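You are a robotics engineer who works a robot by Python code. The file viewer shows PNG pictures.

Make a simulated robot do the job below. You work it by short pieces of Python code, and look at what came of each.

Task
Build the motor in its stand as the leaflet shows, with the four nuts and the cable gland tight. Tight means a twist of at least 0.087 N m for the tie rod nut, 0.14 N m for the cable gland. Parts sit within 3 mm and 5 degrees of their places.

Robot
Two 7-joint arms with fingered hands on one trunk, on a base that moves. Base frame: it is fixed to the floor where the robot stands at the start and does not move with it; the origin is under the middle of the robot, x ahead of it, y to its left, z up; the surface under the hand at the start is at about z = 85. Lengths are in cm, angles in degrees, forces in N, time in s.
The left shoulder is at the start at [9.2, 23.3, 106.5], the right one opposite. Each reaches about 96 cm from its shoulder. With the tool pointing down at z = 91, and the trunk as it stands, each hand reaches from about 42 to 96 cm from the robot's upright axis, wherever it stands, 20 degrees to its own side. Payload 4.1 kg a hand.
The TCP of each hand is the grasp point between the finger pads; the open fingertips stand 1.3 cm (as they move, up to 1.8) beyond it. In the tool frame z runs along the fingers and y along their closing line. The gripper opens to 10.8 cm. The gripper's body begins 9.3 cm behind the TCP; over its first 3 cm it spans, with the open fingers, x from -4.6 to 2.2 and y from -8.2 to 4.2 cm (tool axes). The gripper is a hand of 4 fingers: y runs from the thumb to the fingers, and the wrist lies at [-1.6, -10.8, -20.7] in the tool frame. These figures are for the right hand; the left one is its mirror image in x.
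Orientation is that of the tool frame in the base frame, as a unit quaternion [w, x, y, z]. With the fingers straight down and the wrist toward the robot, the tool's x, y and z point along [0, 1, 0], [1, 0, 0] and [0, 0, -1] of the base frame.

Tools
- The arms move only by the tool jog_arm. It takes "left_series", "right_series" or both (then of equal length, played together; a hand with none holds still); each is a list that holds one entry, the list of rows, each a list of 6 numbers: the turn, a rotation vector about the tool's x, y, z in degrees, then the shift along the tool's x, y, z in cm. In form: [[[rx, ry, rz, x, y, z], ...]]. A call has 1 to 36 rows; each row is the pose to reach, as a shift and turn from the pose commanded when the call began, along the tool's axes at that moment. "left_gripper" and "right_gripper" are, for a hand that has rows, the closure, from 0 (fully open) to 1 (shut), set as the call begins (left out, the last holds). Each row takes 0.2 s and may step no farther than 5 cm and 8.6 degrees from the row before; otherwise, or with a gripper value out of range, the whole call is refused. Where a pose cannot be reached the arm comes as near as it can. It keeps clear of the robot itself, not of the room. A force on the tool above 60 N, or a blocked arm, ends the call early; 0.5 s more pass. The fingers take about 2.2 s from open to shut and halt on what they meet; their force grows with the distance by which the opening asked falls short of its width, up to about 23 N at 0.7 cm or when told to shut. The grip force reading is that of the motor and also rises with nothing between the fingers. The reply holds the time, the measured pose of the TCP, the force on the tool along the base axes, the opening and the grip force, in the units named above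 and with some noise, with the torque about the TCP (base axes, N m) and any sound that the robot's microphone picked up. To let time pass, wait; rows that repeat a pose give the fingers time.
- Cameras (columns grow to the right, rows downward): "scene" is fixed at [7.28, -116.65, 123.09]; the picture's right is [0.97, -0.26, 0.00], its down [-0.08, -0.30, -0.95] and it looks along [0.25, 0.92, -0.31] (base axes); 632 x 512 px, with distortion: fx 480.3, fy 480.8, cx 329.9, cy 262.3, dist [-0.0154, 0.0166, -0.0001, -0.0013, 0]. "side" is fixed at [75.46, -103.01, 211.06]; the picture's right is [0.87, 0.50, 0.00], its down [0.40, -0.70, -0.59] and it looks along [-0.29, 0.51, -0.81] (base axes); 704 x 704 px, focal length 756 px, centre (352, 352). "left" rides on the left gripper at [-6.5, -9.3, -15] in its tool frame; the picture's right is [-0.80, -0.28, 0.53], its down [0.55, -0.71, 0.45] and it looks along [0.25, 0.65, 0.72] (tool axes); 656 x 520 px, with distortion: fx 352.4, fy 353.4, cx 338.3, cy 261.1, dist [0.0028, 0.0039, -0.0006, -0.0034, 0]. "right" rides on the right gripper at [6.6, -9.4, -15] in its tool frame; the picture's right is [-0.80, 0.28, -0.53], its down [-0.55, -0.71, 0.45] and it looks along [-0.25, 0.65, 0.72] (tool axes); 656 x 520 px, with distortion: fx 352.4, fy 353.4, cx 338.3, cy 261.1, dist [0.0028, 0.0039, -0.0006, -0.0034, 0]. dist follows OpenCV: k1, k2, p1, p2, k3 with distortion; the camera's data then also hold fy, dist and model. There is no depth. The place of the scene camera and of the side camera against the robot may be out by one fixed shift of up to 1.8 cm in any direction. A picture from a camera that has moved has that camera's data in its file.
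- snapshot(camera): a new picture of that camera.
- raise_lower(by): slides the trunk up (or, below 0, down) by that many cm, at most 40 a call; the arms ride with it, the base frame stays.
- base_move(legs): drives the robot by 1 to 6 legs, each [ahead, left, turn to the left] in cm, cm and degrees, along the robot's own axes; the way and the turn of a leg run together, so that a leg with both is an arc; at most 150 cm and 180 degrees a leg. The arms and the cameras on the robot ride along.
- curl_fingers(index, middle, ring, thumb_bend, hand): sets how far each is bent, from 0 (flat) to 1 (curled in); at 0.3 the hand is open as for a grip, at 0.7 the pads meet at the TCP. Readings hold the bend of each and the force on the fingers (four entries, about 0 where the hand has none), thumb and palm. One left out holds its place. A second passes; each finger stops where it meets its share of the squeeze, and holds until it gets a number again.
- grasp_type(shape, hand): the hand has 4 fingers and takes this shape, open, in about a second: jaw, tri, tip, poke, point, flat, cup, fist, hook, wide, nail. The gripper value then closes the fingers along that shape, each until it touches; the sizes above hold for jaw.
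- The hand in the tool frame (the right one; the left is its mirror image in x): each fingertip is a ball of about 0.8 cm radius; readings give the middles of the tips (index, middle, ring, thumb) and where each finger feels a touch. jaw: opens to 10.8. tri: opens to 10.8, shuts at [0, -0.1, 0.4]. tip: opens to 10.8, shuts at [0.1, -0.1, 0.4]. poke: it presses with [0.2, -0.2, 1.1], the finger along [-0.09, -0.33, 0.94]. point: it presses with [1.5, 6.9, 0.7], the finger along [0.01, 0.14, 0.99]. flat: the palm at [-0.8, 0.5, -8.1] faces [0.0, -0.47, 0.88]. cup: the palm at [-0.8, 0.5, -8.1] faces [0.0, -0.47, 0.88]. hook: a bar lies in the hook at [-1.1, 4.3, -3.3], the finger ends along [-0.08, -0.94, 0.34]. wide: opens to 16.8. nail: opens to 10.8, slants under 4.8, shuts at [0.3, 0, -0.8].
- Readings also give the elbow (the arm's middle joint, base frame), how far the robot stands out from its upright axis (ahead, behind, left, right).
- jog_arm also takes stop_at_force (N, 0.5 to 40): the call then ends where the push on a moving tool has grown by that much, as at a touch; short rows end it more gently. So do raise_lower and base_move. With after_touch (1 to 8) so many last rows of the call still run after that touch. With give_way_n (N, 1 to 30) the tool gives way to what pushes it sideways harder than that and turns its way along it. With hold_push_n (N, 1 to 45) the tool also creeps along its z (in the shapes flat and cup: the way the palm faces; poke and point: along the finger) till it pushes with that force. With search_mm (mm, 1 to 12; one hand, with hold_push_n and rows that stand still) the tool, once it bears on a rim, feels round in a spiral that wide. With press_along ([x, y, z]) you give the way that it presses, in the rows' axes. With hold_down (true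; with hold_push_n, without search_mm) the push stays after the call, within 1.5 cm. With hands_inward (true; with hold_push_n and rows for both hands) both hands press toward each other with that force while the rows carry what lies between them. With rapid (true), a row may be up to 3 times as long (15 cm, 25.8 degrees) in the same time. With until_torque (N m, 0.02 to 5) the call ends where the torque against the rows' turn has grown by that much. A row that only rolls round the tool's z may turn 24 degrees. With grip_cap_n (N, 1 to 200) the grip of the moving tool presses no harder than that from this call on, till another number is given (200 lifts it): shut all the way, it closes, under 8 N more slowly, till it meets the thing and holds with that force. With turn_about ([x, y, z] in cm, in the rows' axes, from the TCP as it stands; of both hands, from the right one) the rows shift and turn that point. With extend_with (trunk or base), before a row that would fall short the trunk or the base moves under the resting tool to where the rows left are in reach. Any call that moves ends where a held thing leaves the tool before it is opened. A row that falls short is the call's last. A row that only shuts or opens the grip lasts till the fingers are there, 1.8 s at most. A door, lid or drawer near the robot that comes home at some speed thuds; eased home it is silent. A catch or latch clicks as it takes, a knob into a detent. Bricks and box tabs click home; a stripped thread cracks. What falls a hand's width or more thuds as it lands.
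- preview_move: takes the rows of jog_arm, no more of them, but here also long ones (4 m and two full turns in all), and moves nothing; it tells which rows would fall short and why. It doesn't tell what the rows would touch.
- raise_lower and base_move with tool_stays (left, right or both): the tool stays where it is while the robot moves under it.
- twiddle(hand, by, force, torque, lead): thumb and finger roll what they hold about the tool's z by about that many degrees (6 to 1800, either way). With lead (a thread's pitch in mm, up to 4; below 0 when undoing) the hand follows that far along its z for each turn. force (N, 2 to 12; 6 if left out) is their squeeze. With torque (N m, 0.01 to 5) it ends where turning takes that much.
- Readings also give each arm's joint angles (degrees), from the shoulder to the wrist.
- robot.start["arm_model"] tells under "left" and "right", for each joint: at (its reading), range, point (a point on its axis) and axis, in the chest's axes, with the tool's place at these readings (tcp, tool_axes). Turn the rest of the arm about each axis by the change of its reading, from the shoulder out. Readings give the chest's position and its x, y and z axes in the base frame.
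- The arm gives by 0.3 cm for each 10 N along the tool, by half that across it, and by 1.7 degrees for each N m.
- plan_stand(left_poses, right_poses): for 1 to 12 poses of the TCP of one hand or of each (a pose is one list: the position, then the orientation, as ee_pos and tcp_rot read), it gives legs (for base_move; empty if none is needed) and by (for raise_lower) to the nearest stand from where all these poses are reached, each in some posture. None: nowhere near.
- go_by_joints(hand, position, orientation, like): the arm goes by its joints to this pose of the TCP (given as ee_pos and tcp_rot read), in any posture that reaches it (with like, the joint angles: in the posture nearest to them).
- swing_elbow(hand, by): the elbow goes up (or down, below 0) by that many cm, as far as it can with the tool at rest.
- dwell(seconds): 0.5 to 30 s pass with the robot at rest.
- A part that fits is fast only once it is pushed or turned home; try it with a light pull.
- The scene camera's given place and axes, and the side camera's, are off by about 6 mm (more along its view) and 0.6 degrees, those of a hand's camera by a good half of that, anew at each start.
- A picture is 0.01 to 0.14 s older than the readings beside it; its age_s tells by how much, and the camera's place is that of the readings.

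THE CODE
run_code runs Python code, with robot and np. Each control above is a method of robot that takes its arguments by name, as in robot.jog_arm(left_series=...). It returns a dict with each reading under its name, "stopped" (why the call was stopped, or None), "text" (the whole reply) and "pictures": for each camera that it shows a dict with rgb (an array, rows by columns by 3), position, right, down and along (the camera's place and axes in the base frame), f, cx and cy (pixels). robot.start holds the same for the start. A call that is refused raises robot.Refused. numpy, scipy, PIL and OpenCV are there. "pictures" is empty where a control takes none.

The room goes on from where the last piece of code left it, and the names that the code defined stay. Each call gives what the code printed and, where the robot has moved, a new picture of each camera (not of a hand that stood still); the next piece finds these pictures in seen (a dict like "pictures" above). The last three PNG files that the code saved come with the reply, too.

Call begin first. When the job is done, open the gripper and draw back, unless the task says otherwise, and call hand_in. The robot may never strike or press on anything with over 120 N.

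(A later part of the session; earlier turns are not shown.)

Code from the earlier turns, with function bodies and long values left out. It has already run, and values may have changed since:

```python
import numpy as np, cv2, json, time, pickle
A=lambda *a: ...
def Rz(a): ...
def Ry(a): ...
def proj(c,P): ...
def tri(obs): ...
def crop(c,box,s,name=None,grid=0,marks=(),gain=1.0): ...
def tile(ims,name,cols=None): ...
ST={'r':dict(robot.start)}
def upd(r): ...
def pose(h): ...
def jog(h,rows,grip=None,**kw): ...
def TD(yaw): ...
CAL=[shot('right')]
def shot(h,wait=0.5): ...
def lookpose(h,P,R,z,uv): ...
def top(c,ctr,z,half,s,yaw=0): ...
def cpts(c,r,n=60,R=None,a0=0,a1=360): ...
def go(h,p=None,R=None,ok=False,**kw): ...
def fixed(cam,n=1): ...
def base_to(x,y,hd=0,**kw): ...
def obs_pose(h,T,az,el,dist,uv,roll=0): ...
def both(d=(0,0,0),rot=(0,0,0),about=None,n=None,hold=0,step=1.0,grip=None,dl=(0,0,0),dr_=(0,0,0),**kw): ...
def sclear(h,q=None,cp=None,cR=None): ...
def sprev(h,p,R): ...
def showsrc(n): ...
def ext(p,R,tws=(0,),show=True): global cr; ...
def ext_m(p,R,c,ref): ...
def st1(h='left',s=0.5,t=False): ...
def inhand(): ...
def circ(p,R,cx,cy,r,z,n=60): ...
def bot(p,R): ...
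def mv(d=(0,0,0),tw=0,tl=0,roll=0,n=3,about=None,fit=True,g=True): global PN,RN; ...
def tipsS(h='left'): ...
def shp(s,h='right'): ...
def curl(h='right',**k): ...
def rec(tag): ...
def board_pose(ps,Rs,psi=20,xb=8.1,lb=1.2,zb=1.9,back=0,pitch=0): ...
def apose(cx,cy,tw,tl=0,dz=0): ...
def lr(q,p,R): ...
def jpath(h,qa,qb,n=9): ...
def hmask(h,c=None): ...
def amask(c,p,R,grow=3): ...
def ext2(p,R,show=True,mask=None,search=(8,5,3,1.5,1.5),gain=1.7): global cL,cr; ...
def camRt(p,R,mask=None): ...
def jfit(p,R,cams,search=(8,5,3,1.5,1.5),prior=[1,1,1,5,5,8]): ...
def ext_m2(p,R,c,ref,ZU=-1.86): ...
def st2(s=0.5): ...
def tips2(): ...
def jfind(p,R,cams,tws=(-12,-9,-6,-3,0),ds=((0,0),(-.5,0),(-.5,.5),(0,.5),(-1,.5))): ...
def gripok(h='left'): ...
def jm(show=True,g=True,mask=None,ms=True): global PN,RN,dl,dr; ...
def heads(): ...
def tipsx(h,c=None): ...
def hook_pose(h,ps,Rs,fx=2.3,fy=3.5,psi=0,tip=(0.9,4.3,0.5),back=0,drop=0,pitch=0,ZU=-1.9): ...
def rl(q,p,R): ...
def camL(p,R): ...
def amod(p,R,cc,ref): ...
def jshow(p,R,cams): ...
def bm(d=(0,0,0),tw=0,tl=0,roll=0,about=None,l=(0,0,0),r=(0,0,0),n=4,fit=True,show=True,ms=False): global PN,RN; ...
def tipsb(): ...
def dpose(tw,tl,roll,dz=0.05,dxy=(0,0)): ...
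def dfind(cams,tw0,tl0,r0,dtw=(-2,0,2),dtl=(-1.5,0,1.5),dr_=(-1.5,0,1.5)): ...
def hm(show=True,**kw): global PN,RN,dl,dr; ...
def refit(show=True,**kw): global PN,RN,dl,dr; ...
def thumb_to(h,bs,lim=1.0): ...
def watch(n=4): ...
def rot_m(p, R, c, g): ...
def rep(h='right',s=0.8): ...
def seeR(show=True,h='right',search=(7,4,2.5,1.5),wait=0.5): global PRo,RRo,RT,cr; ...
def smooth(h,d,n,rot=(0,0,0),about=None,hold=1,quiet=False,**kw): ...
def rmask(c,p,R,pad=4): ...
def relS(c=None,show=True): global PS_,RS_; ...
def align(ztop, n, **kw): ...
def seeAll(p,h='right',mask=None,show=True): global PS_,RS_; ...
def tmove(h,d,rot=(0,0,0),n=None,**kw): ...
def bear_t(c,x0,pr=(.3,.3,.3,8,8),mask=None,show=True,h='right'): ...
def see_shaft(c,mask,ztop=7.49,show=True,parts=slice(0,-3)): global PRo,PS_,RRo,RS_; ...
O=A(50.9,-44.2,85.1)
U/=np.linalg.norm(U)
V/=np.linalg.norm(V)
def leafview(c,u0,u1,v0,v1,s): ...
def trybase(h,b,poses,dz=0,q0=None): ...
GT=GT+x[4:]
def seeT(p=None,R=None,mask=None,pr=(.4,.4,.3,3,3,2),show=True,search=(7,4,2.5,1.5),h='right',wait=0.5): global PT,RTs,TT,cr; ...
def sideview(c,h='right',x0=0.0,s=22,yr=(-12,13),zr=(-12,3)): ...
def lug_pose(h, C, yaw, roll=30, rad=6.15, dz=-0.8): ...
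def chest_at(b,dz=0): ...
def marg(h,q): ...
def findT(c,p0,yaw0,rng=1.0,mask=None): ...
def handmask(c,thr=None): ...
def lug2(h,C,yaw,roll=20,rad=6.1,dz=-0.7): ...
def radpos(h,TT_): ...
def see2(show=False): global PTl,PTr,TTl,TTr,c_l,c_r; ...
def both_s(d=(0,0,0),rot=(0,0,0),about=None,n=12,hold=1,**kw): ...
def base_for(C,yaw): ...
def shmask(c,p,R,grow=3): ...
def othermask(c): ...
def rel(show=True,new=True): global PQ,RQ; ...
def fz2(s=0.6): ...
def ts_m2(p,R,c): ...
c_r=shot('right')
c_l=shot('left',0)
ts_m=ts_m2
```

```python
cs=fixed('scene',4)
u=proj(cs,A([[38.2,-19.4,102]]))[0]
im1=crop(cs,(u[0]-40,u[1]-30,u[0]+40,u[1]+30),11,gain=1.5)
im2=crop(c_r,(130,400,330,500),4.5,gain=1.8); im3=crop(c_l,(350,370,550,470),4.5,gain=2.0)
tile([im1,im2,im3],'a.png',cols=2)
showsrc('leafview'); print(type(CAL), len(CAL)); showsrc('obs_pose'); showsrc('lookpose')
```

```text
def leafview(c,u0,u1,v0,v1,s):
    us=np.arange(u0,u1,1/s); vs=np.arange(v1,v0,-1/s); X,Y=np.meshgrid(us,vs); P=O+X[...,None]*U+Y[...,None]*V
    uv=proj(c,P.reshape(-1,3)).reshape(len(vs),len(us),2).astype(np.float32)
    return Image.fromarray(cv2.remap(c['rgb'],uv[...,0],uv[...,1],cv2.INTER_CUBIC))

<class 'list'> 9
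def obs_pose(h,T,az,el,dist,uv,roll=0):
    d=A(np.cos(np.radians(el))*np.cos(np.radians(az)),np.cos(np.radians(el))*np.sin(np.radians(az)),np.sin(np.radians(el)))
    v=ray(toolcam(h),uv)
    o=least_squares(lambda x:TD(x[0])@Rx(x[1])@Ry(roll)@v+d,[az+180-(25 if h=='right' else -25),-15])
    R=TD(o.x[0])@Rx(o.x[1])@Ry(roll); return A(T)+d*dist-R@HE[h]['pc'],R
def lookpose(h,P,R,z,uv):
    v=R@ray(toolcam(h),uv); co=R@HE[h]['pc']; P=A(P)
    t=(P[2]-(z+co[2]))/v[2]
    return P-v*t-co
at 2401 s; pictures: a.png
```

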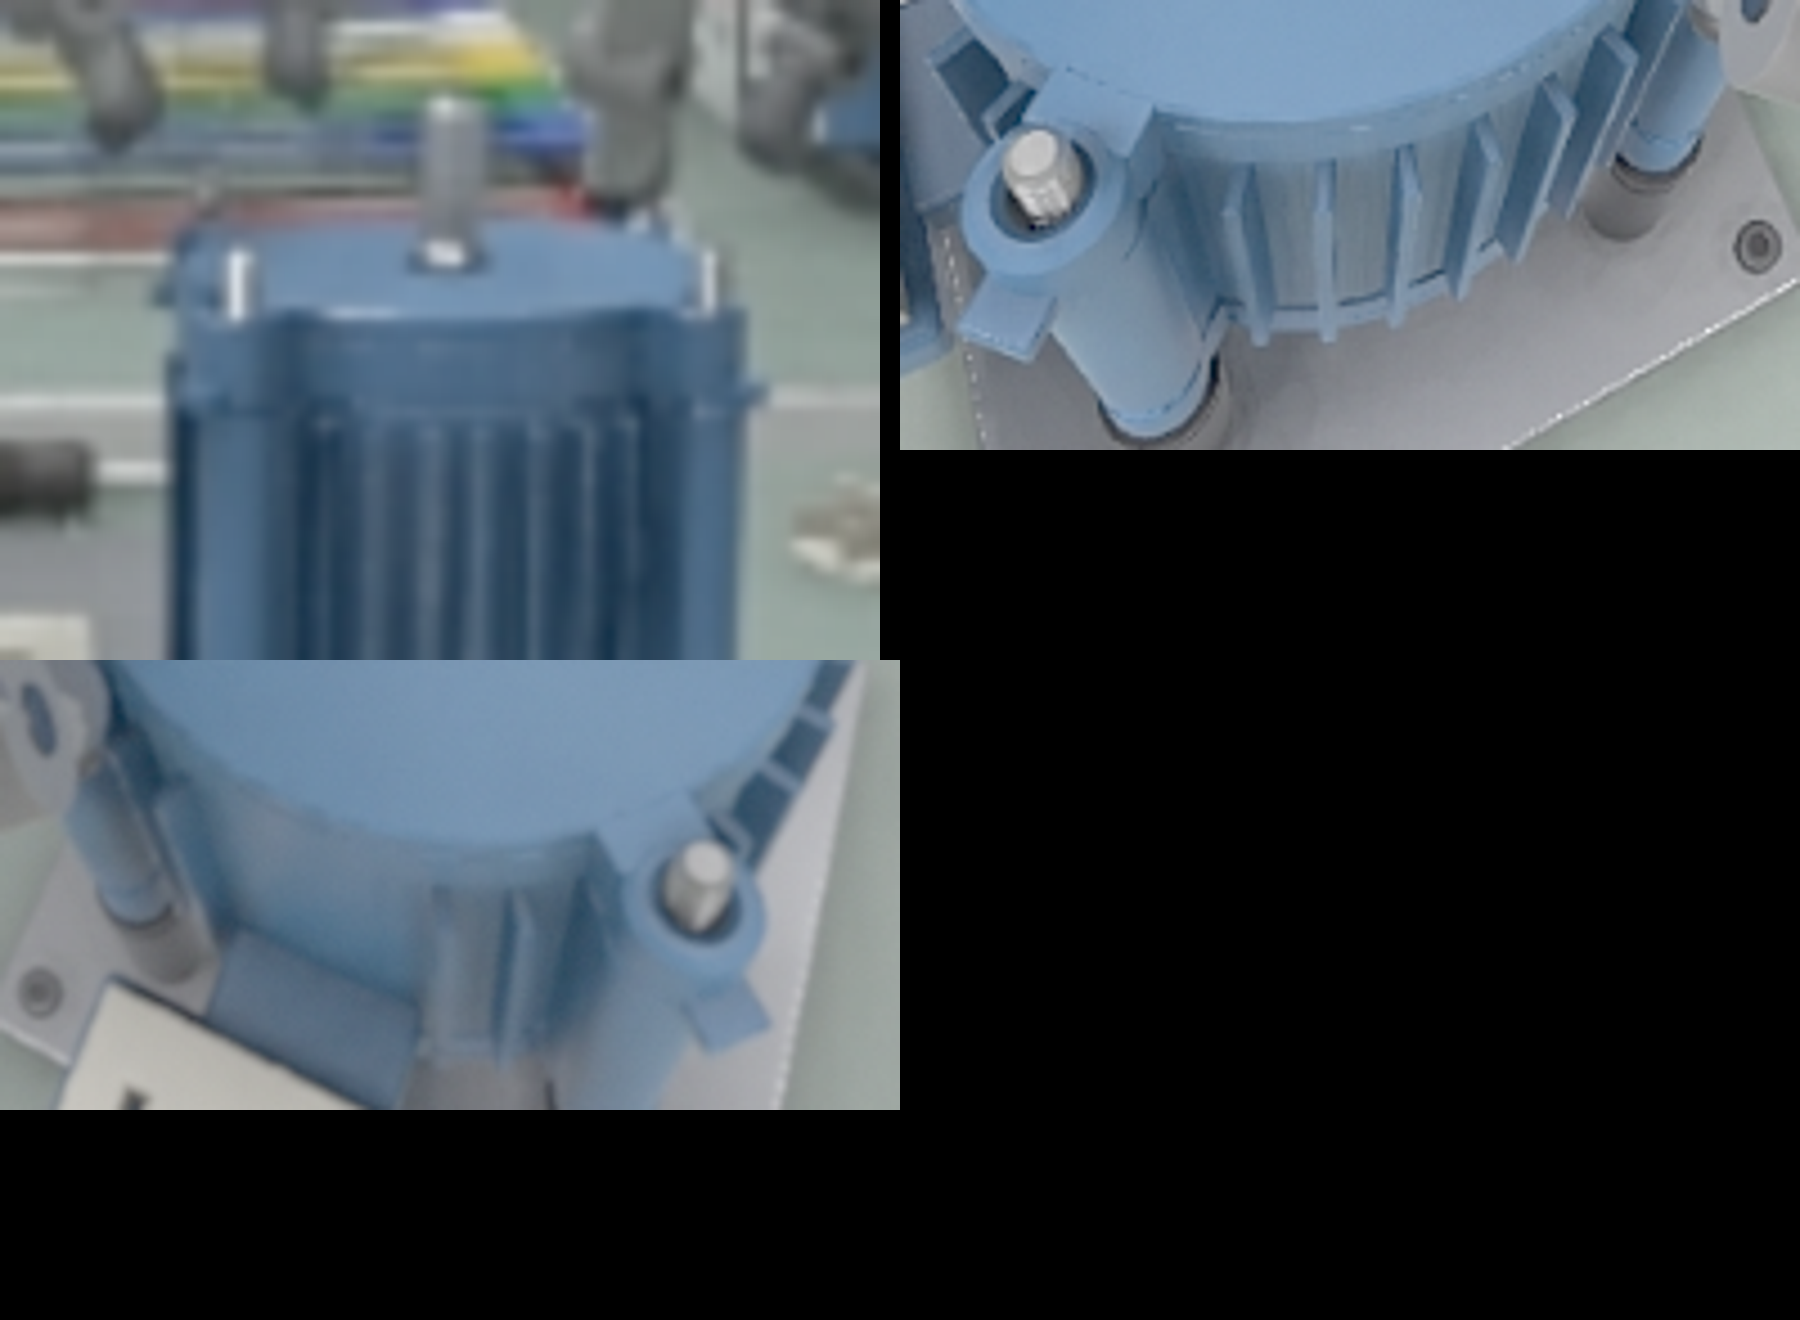

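```python
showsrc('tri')
pr={'A':((350/2.9+40,711/2.9+190),((1585-957)/2.9+290,653/2.9+190)),
    'B':((848/2.9+40,493/2.9+190),((1679-957)/2.9+290,250/2.9+190)),
    'C':((675/2.9+40,165/2.9+190),((1285-957)/2.9+290,162/2.9+190)),
    'D':((245/2.9+40,263/2.9+190),((1131-957)/2.9+290,470/2.9+190)),
    'S':((545/2.9+40,316/2.9+190),((1405-957)/2.9+290,303/2.9+190))}
for k,(a,b) in pr.items():
    print(k,tri([c_r,c_l],[A(a)-.5,A(b)-.5]) if True else '')
for i,c in enumerate(CAL): print(i,c['position'].round(),c.get('hand'))
print(O,U,V)
```

```text
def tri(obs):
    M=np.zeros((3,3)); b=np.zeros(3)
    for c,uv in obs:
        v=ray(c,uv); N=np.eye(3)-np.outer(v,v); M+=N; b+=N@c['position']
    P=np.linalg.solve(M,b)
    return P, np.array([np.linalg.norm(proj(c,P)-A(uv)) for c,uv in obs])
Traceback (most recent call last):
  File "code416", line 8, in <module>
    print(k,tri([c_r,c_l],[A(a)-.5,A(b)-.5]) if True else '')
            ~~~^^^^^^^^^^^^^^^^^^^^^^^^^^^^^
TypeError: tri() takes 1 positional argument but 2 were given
at 2401 s; pictures: none, as the robot has not moved
```

```python
RODT={}
for k,(a,b) in pr.items():
    P,e=tri([(c_r,A(a)-.5),(c_l,A(b)-.5)]); RODT[k]=P; print(k,P.round(2),e.round(1))
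for i,c in enumerate(CAL): print(i,c['position'].round(),c.get('hand'))
print(O,U,V)
ims=[leafview(c,0,42,0,32,16) for c in CAL]; tile(ims,'a.png',cols=3)
```

```text
A [ 33.17 -22.84 104.3 ] [1.5 1.3]
B [ 41.86 -24.51 104.36] [1.1 1. ]
C [ 43.59 -15.79 104.31] [0.8 0.8]
D [ 34.84 -14.2  104.48] [0.5 0.5]
S [ 38.34 -19.3  106.53] [0.7 0.6]
0 [ 40. -53. 126.] right
1 [ 38. -57. 125.] right
2 [ 35. -66. 123.] right
3 [ 29. -63. 125.] right
4 [ 36. -63. 129.] right
5 [ 32. -57. 123.] right
6 [ 34. -53. 127.] right
7 [ 34. -65. 125.] right
8 [ 37. -55. 129.] right
[ 50.9 -44.2  85.1] [-0.13 -0.99  0.  ] [ 0.49 -0.09  0.87]
at 2401 s; pictures: none, as the robot has not moved
```

View /dev/null

```text
Cannot view /dev/null: it is not a regular file (a FIFO, device or socket).
```

```python
im=leafview(CAL[1],0,42,0,32,45); im.save('leaf1.png')
im=leafview(CAL[2],0,42,0,32,45); im.save('leaf2.png')
```

```text
at 2401 s; pictures: leaf1.png, leaf2.png
```

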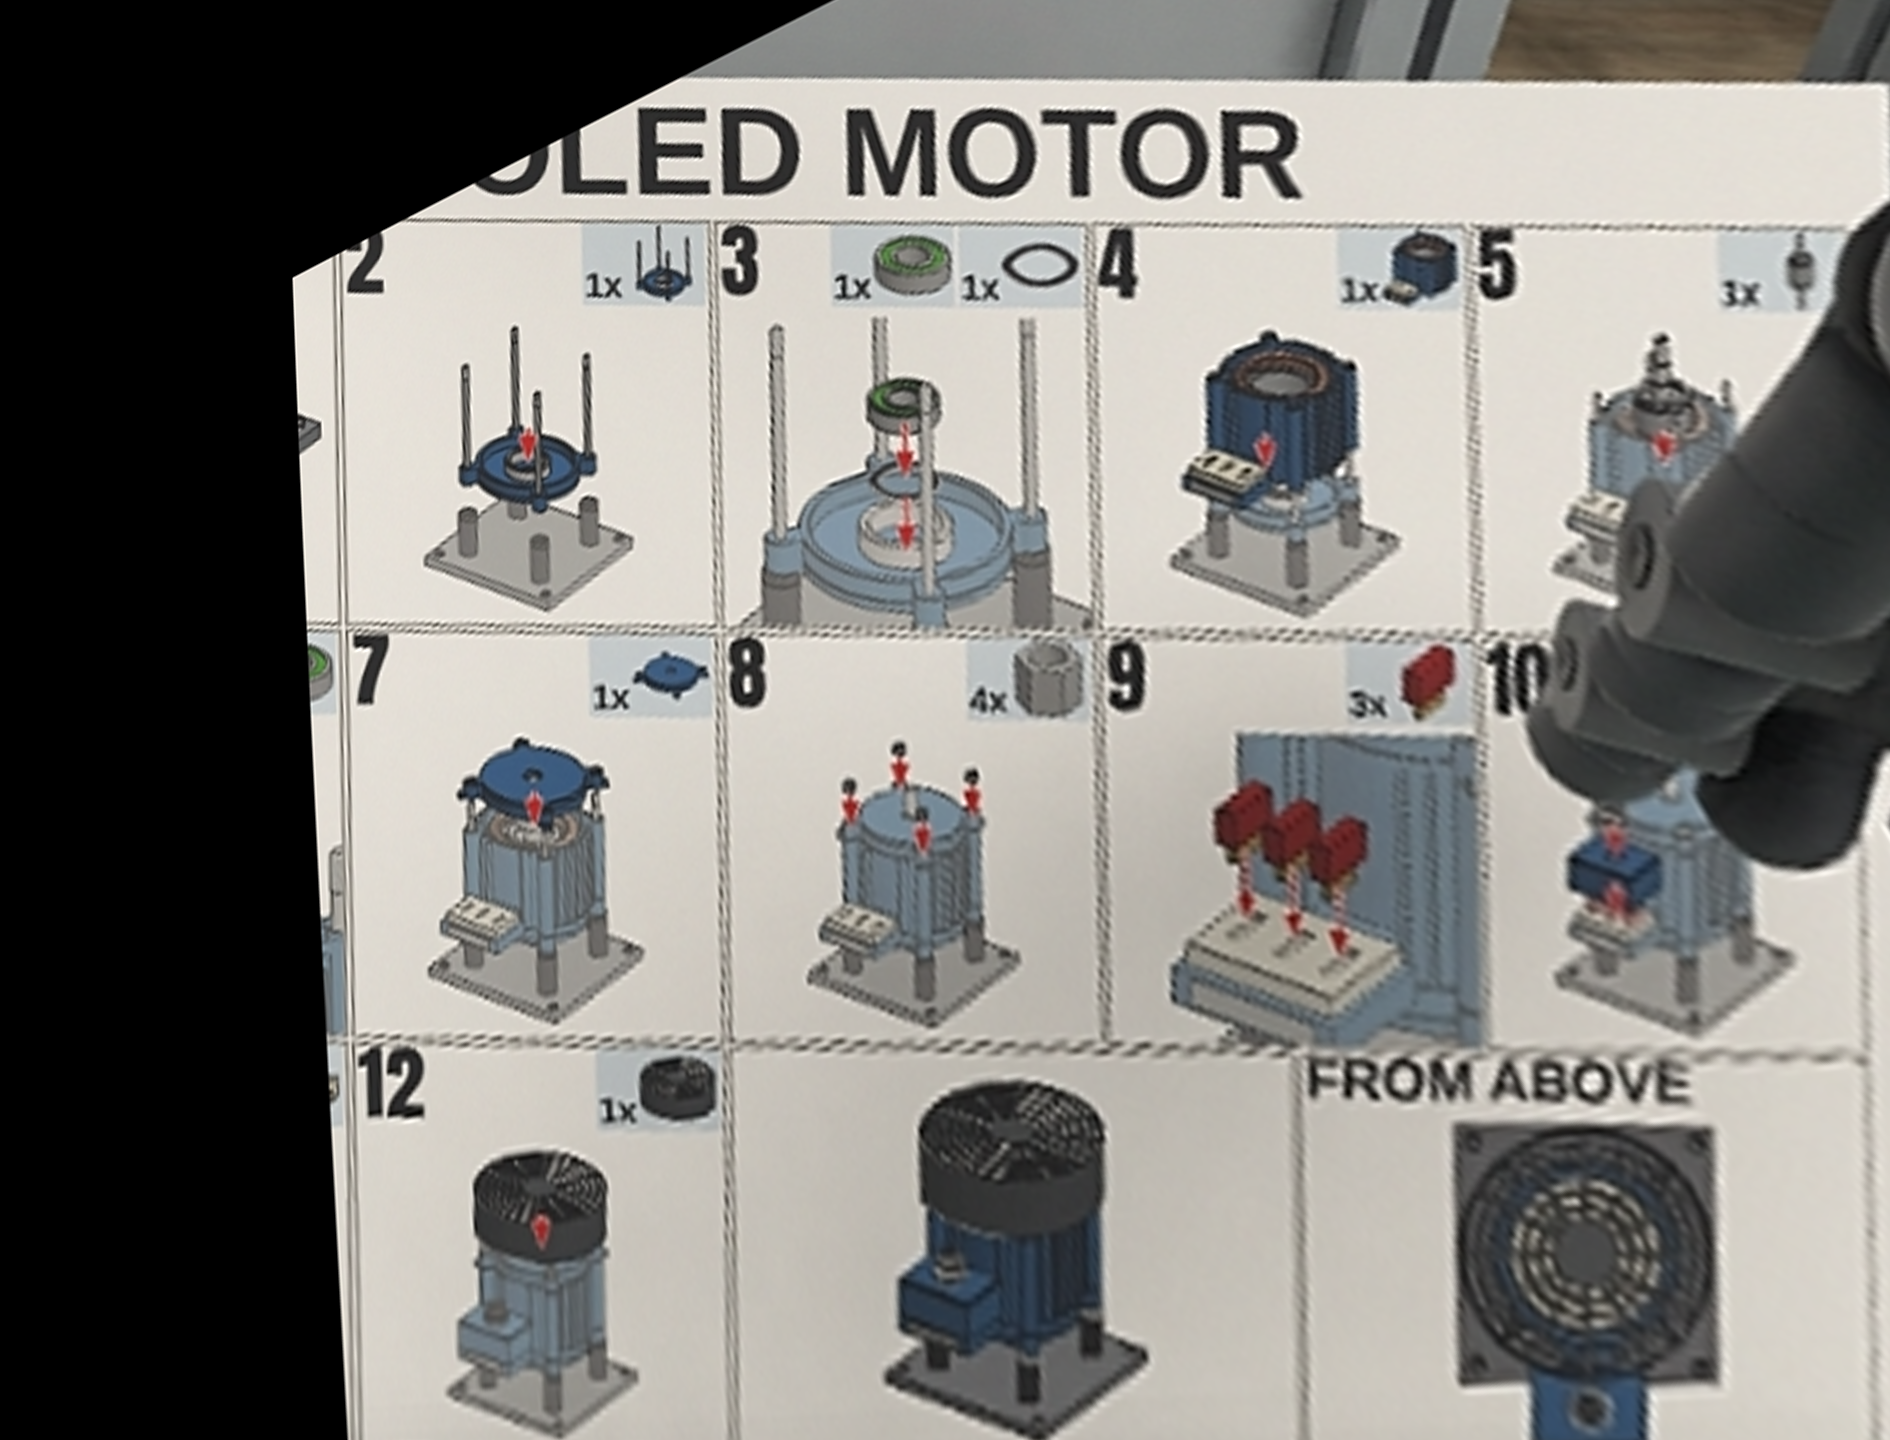

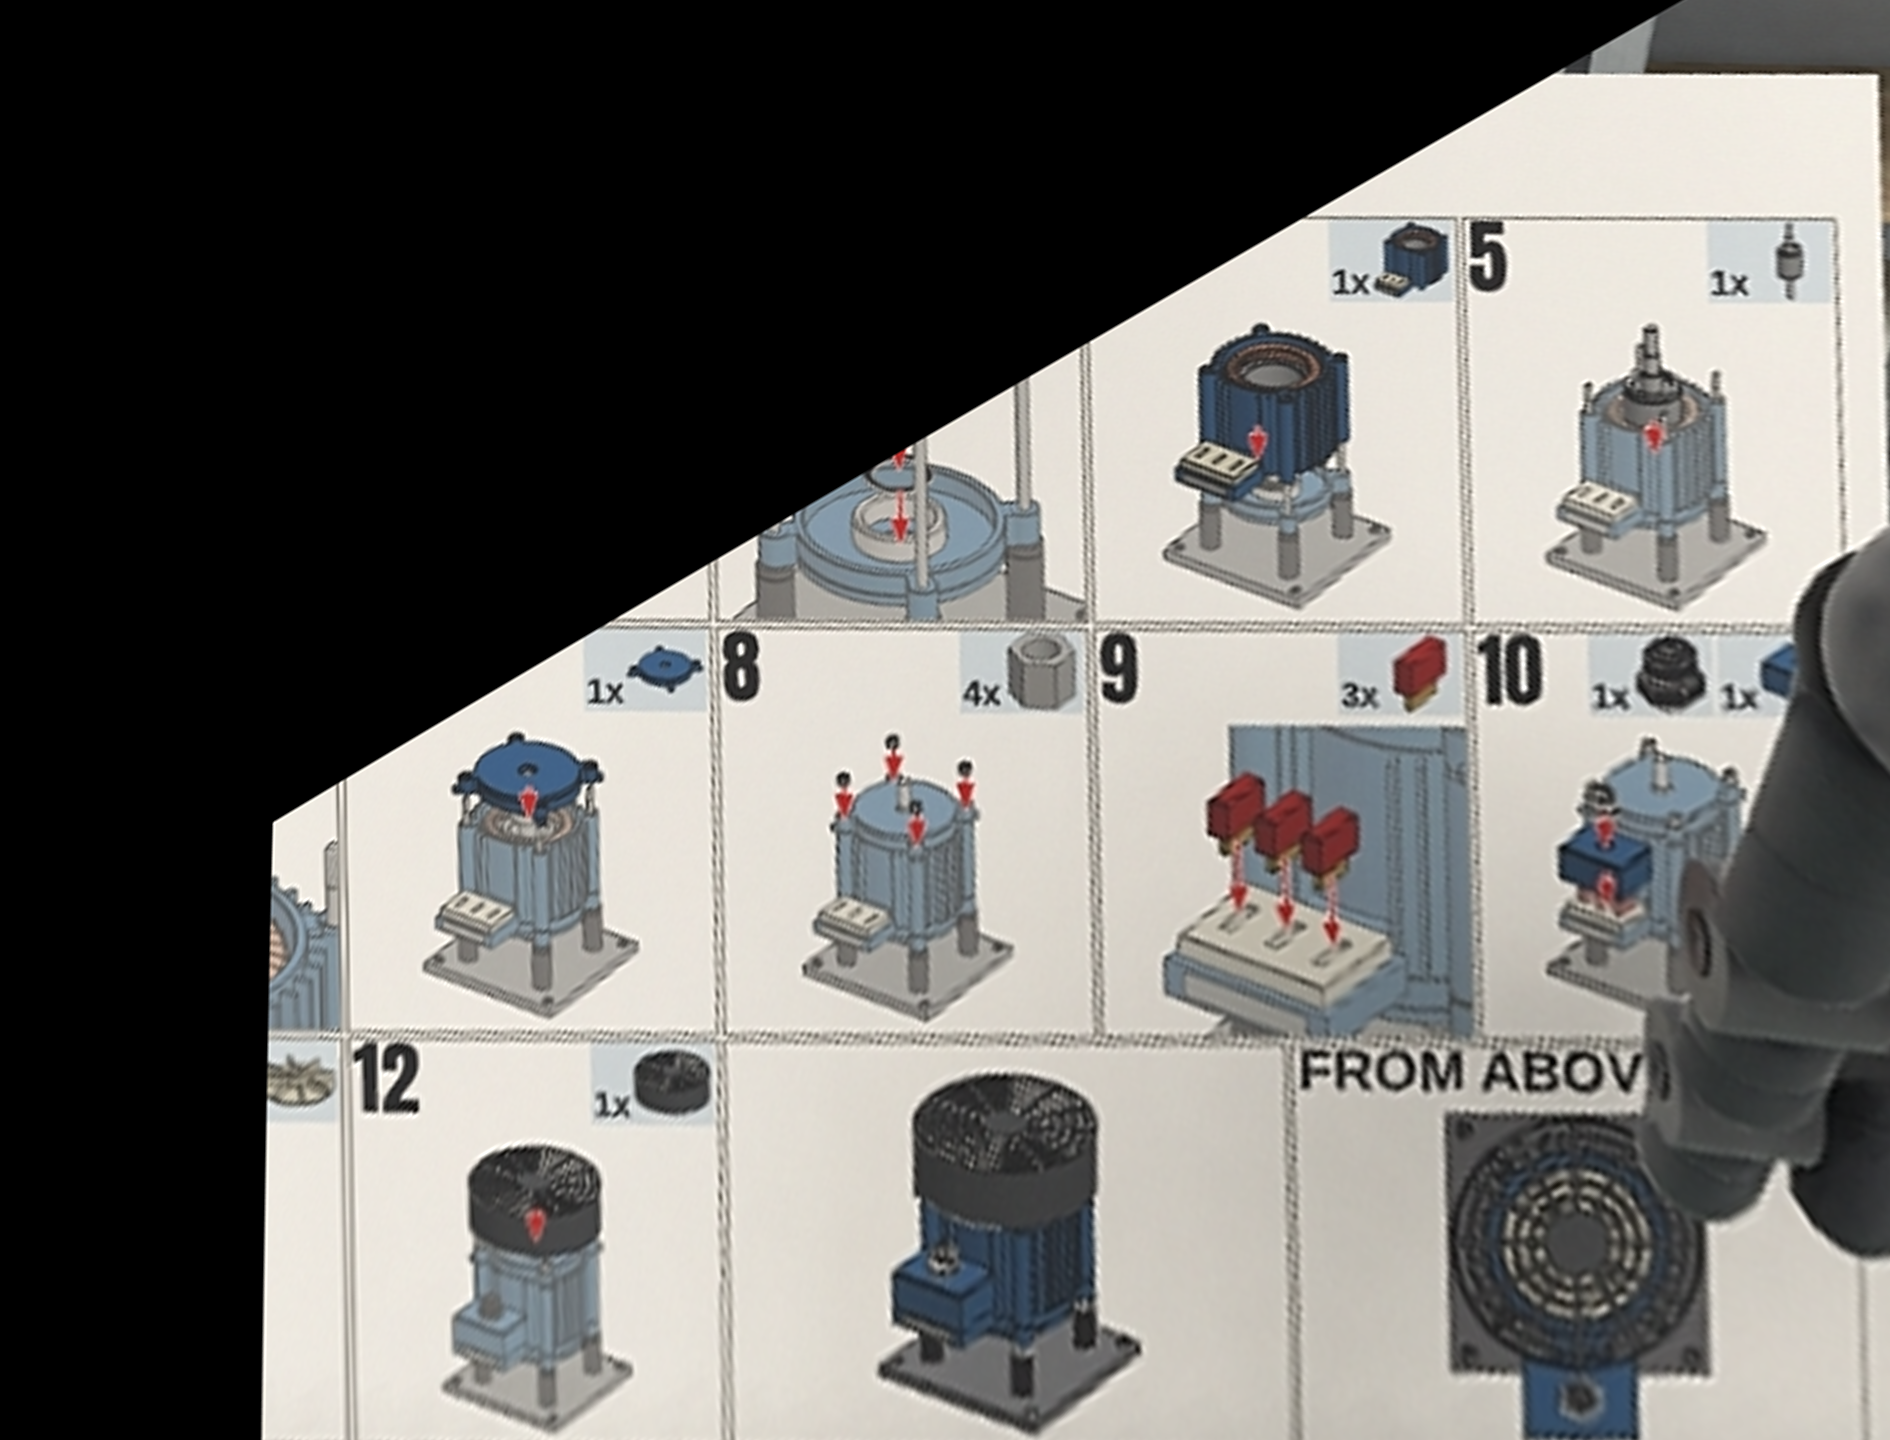

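```python
both((0,0,8),n=6)
NUT=[A(19.84,-46.79,86.4),A(22.55,-48.06,86.4),A(17.75,-49.82,86.4),A(18.62,-53.49,86.4)]
for b in [(-28,-28,0),(-30,-22,0)]:
    trybase('right',b,[(NUT[0],TD(-10)),(NUT[3],TD(-10)),(NUT[0],TD(20)),(A(33,-22.9,104.5),TD(10)),(A(43.3,-16,104.5),TD(10))],dz=-9)
    trybase('left',b,[obs_pose('left',A(38,-19.4,104.5),100,25,20,(480,260)),obs_pose('left',A(38,-19.4,104.5),120,30,20,(480,260))],dz=-9)
print(obs_pose('left',A(38,-19.4,104.5),100,25,20,(480,260)),obs_pose('left',A(38,-19.4,104.5),120,30,20,(480,260)))
```

```text
(-28, -28, 0) -9 [ 20. -47.  86.] q [ 10.  37. -52. 124.  -5. -86.  72.] e0.0 {'rotor': 74.3, 'rods': 26.7, 'leaf': 37.6, 'lid': 46.5, 'bench': 13.3}
   (-28, -28, 0) -9 [ 19. -53.  86.] q [  3.  42. -44. 126.  -2. -79.  67.] e0.0 {'rotor': 80.7, 'rods': 33.1, 'leaf': 37.9, 'lid': 52.8, 'bench': 13.3}
   (-28, -28, 0) -9 [ 20. -47.  86.] q [  7.  42. -45. 126.  10. -67.  41.] e0.0 {'rotor': 77.1, 'rods': 29.6, 'leaf': 36.1, 'lid': 49.2, 'bench': 13.3}
   (-28, -28, 0) -9 [ 33. -23. 104.] q [ 56.  21. -61. 109.  26. -95.  72.] e0.0 {'rotor': 56.1, 'rods': 13.6, 'leaf': 38.8, 'lid': 35.3, 'bench': 19.8}
   (-28, -28, 0) -9 [ 43. -16. 104.] q [ 66.  10. -61.  79.  30. -81.  65.] e0.0 {'rotor': 47.4, 'rods': 9.9, 'leaf': 36.5, 'lid': 30.7, 'bench': 23.8}
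   (-28, -28, 0) -9 [ 46. -16. 105.] q [ 45.  34. -21.  76. 104. -63. -57.] e0.0 {'rotor': 25.1, 'rods': 13.8, 'leaf': 45.4, 'lid': 21.2, 'bench': 24.1}
   (-28, -28, 0) -9 [ 44. -14. 106.] q [ 36.  41. -28.  99.  76. -44. -21.] e0.0 {'rotor': 29.7, 'rods': 13.5, 'leaf': 48.1, 'lid': 22.6, 'bench': 26.5}
   (-30, -22, 0) -9 [ 20. -47.  86.] q [  7.  41. -44. 122.   0. -79.  67.] e0.0 {'rotor': 74.3, 'rods': 26.7, 'leaf': 37.6, 'lid': 46.5, 'bench': 13.3}
   (-30, -22, 0) -9 [ 19. -53.  86.] q [  0.  47. -36. 123.   4. -72.  62.] e0.0 {'rotor': 80.6, 'rods': 33.1, 'leaf': 37.9, 'lid': 52.8, 'bench': 13.3}
   (-30, -22, 0) -9 [ 20. -47.  86.] q [  5.  47. -38. 123.  19. -61.  35.] e0.0 {'rotor': 77.1, 'rods': 29.6, 'leaf': 36.1, 'lid': 49.2, 'bench': 13.3}
   (-30, -22, 0) -9 [ 33. -23. 104.] q [ 53.  28. -57. 112.  28. -92.  67.] e0.0 {'rotor': 56.1, 'rods': 13.6, 'leaf': 39.9, 'lid': 35.3, 'bench': 19.6}
   (-30, -22, 0) -9 [ 43. -16. 104.] q [ 63.  16. -58.  83.  31. -80.  60.] e0.0 {'rotor': 47.4, 'rods': 9.9, 'leaf': 36.6, 'lid': 30.7, 'bench': 23.2}
   (-30, -22, 0) -9 [ 46. -16. 105.] q [ 49.  28. -24.  72. 101. -59. -56.] e0.0 {'rotor': 25.1, 'rods': 13.8, 'leaf': 45.4, 'lid': 21.2, 'bench': 24.4}
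   (-30, -22, 0) -9 [ 44. -14. 106.] q [ 41.  36. -33.  95.  69. -42. -16.] e0.0 {'rotor': 29.8, 'rods': 13.5, 'leaf': 48.1, 'lid': 22.6, 'bench': 26.5}
(array([ 45.87, -16.31, 105.48]), array([[ 0.97,  0.2 ,  0.14],
       [ 0.25, -0.79, -0.55],
       [ 0.  ,  0.57, -0.82]])) (array([ 44.37, -13.86, 105.57]), array([[ 0.82,  0.49,  0.28],
       [ 0.57, -0.71, -0.41],
       [ 0.  ,  0.5 , -0.87]]))
at 2403 s; pictures: scene, right, left, side
```

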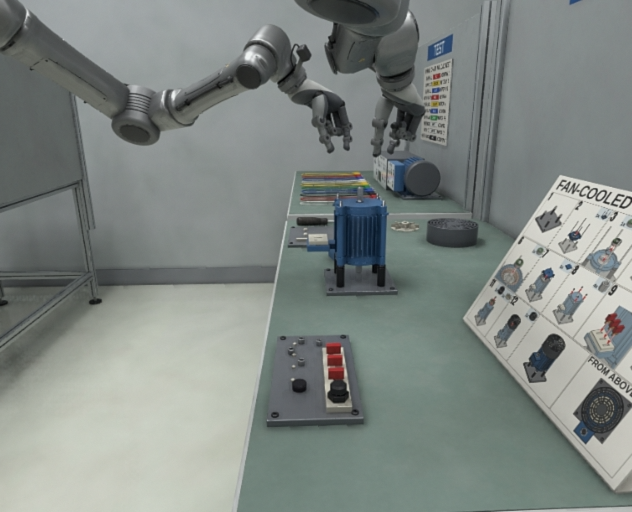

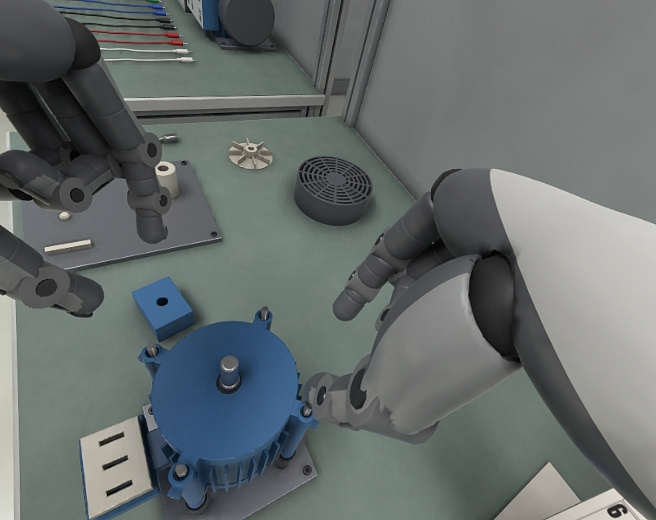

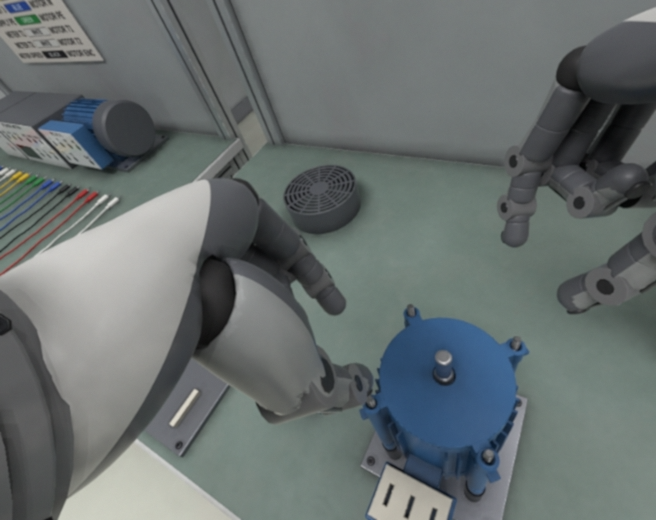

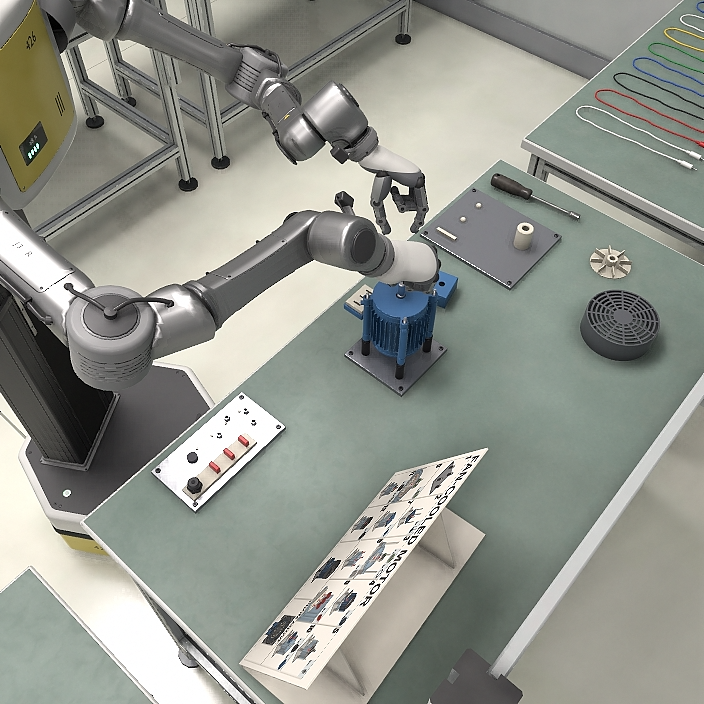

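```python
pl,Rl=pose('left'); pr_,Rr=pose('right')
go('left',pl+Rz(19)@A(-4,24,4),TD(10)@Ry(-10)); go('right',pr_+Rz(19)@A(-12,-10,2),TD(25))
base_to(*ST['r']['robot x, y, heading'][:2],0); base_to(-28,-28,0)
print(pose('left')[0],pose('right')[0],sclear('left'),sclear('right'))
upd(robot.raise_lower(by=-8)); print(ST['r']['chest position'],sclear('left'),sclear('right'))
shp('nail','right'); jog('right',[[0]*6]*4,grip=0.72,grip_cap_n=5); rep()
R=TD(0); p=lookpose('right',A(20,-49.5,87),R,93,(250,330)); print(p); sprev('right',p,R)
```

```text
[l] t=2406 p=[ 23.15   7.21 118.75] yaw=10.0 tilt=9.7 F=[0.1 0.1 0. ] T=[0.02 0.01 0.  ] w=3.33 g=0.0 ff=[0.0, 0.0, 0.0, 0.0, 0.0, 0.1]  
[r] t=2408 p=[ 33.51 -37.83 116.74] yaw=25.0 tilt=0.3 F=[ 0.4 -0.4 -0.6] T=[-0.01  0.01 -0.02] w=3.26 g=0.0 ff=[0.0, 0.0, 0.1, 0.0, 0.0, 0.0]  
base [-32.52, -42.28, -0.1] None 
base [-27.95, -28.27, -0.1] None 
[ 40.79   0.52 118.84] [ 35.84 -45.54 116.75] {'rotor': 44.5, 'rods': 32.1, 'leaf': 61.9, 'lid': 41.6, 'bench': 45.4} {'rotor': 79.3, 'rods': 34.0, 'leaf': 38.8, 'lid': 58.3, 'bench': 44.1}
[-27.36, -28.06, 133.56] {'rotor': 37.7, 'rods': 25.9, 'leaf': 59.1, 'lid': 33.7, 'bench': 37.5} {'rotor': 75.6, 'rods': 28.5, 'leaf': 35.0, 'lid': 52.9, 'bench': 36.1}
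  F [-0.32, -0.09, 0.04] T [0.   0.01 0.02] w 3.18 g 0.2 ff [0.0, 0.1, 0.0, 0.1, 0.0, 0.0] 
     tips [[0.16, 2.31, -0.87], [-0.95, -0.35, -5.11], [-2.77, -0.85, -6.01], [-0.02, -2.29, -0.89]] touch None
[ 19.   -52.68  93.  ]
   right q [ 38.  69. -84. 135.   5. -70.  96.] e0.00 {'rotor': 82.1, 'rods': 34.1, 'leaf': 40.5, 'lid': 54.9, 'bench': 19.9}
at 2418 s; pictures: scene, right, left, side
```

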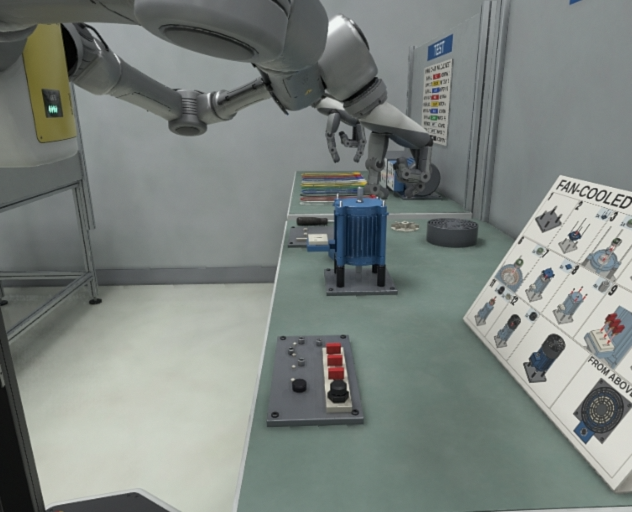

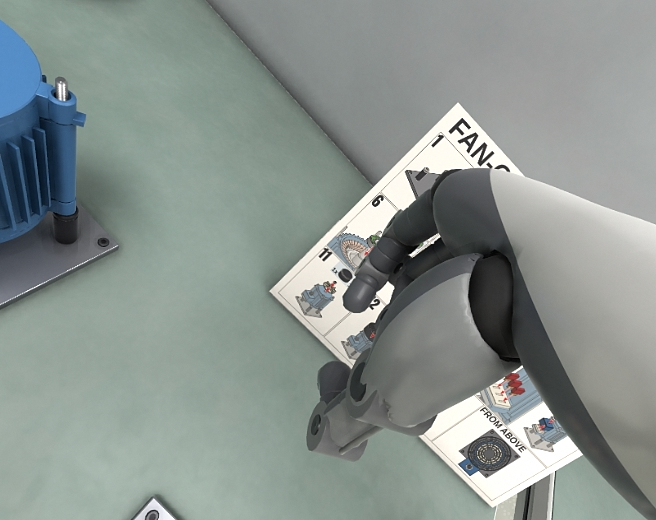

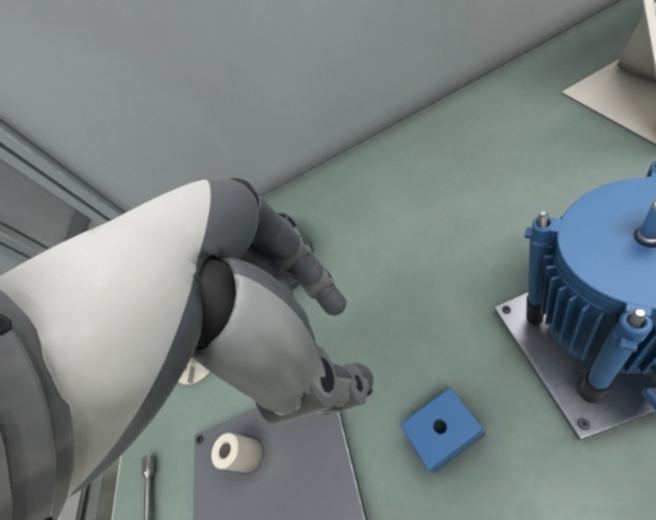

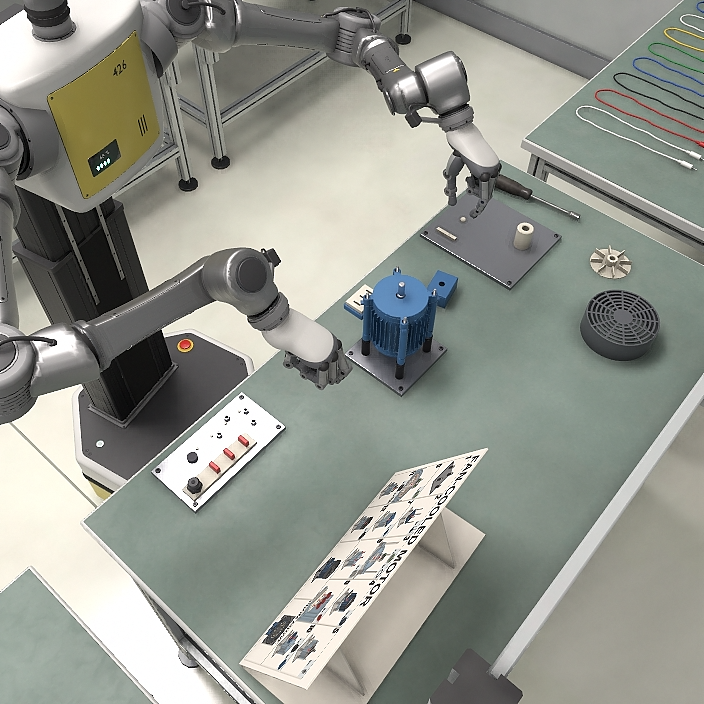

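```python
R=TD(0); go('right',A(20,-53,100),R); go('right',A(19.5,-53.5,91.5),R,step=2); print(ST['r']['right_joint angles'],ST['r']['right_elbow'])
cn=shot('right',0.8); cn['vpos']=cn['position'].copy()
ims=[top(cn,n_,87.2,1.2,160) for n_ in NUT]; 
u=proj(cn,np.array(NUT)+A(0,0,0.8)); print(u)
ims+=[crop(cn,(a-24,b-24,a+24,b+24),8,gain=1.2) for a,b in u]
tile(ims,'a.png',cols=4)
```

```text
[r] t=2420 p=[ 20.04 -52.99  99.89] yaw=0.2 tilt=0.3 F=[ 0.5  0.6 -0.5] T=[ 0.03 -0.01  0.01] w=3.18 g=0.1 ff=[0.0, 0.0, 0.1, 0.0, 0.1, 0.0]  
[r] t=2421 p=[ 19.49 -53.66  91.42] yaw=0.0 tilt=0.3 F=[ 1.4 -0.2 -0.2] T=[ 0.    0.01 -0.03] w=3.18 g=0.1 ff=[0.0, 0.1, 0.0, 0.0, 0.1, 0.0]  
[36.0, 69.4, -83.4, 133.4, 3.8, -67.7, 95.7] [-4.04, -85.34, 122.79]
[[198.01 298.17]
 [240.91 274.84]
 [227.88 358.32]
 [291.23 375.69]]
at 2422 s; pictures: scene, right, side, a.png
```

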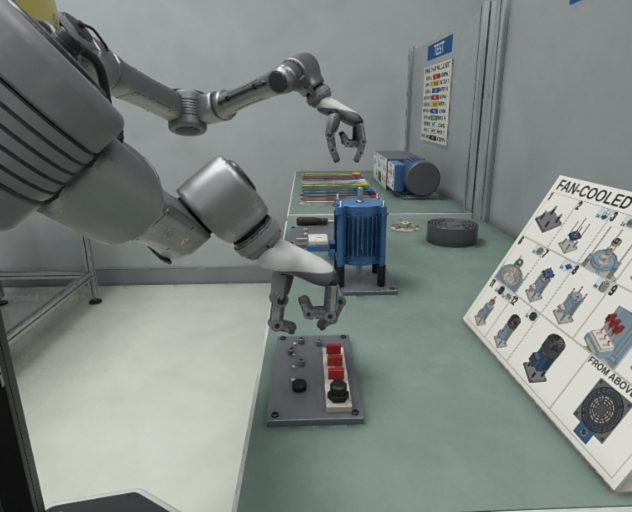

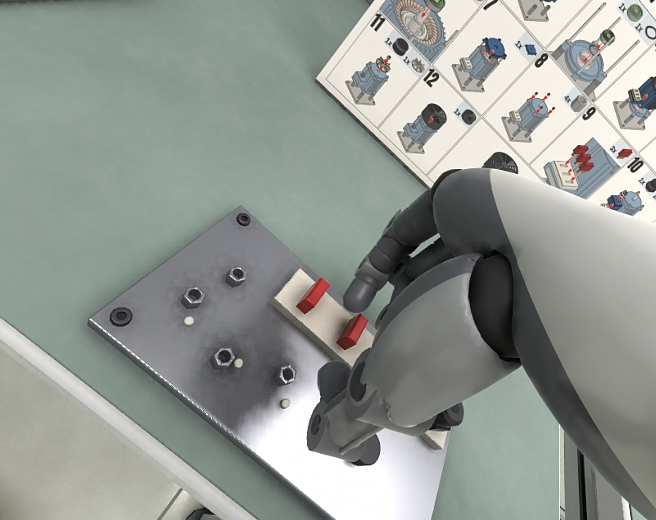

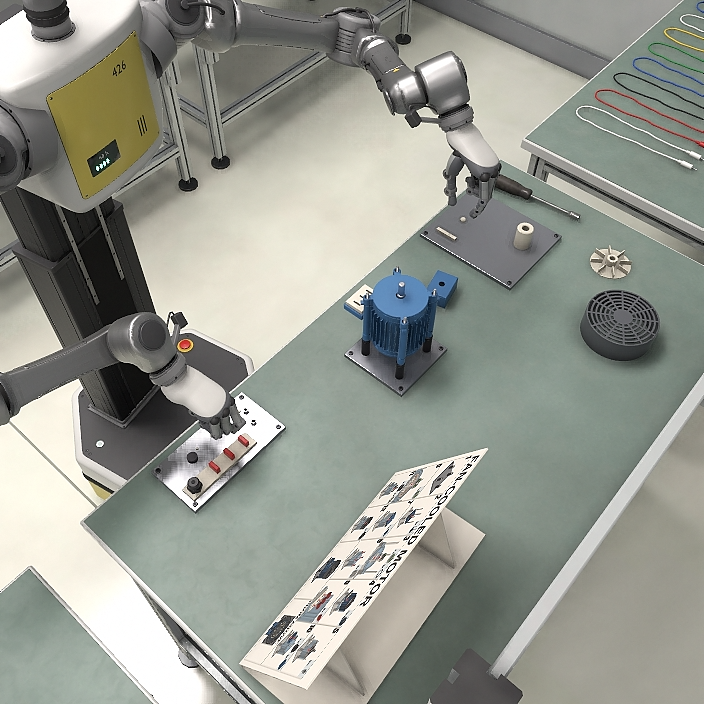

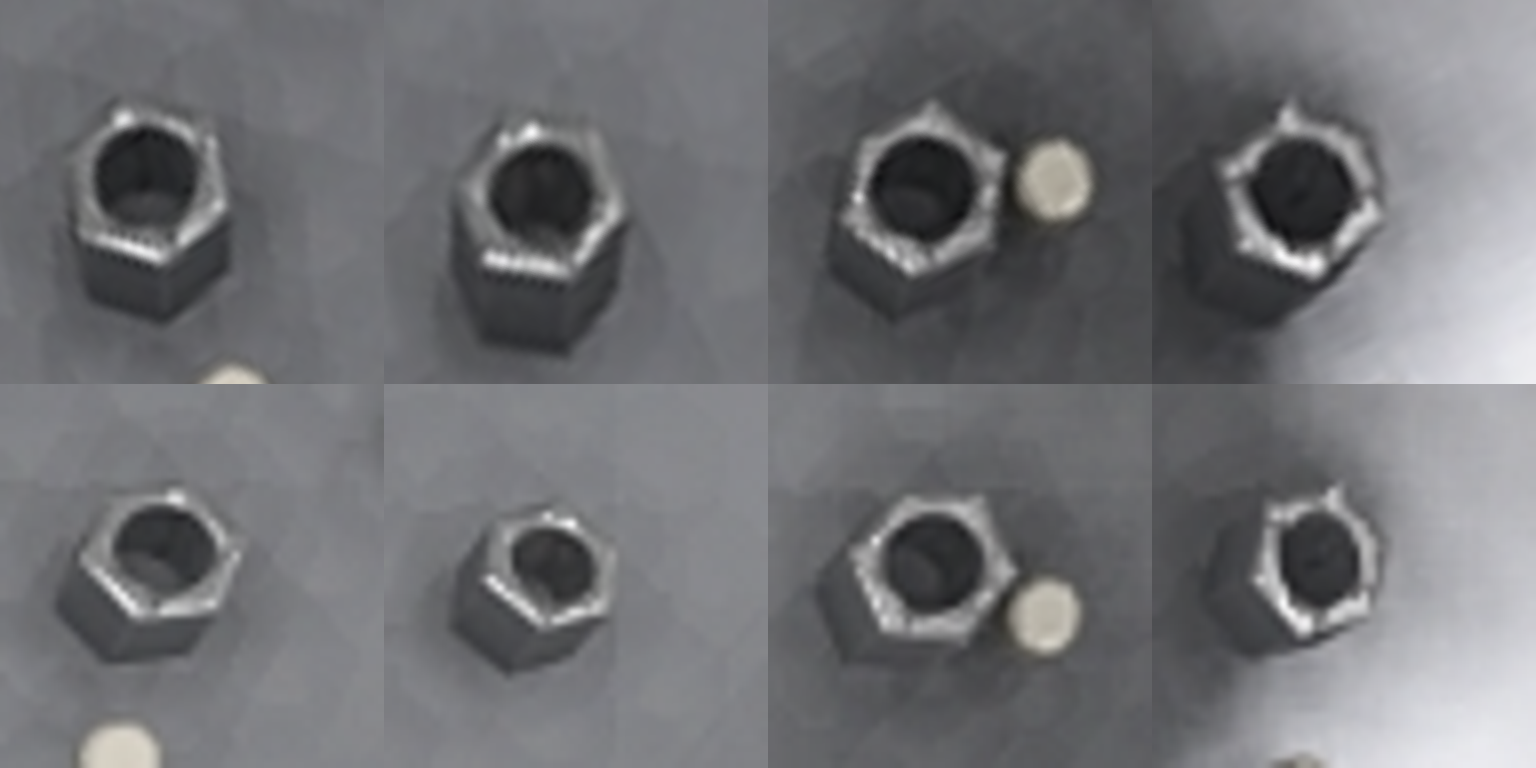

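```python
R=TD(-35); p=lookpose('right',A(19.7,-49.8,87),R,92,(225,325)); print(p); sprev('right',p,R)
go('right',p,R,step=2); cn2=shot('right',0.8); cn2['vpos']=cn2['position'].copy()
ims=[top(cn2,n_,87.2,1.8,107) for n_ in NUT]+[top(cn,n_,87.2,1.8,107) for n_ in NUT]; tile(ims,'a.png',cols=4)
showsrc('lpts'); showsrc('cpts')
```

```text
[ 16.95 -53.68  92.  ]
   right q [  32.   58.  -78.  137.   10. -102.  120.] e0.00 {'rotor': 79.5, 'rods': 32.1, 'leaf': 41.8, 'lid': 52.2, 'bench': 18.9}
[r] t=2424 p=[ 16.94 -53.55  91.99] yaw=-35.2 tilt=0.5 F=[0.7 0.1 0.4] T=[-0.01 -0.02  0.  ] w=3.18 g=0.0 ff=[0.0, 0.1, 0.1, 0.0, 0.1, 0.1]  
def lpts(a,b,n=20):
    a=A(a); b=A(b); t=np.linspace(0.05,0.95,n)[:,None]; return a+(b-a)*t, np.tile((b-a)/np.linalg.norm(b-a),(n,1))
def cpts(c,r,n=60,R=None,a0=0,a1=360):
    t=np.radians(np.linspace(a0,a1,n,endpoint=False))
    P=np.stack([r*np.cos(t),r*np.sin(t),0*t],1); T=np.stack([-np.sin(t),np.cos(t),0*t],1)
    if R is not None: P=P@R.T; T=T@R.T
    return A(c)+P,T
at 2424 s; pictures: scene, right, side, a.png
```

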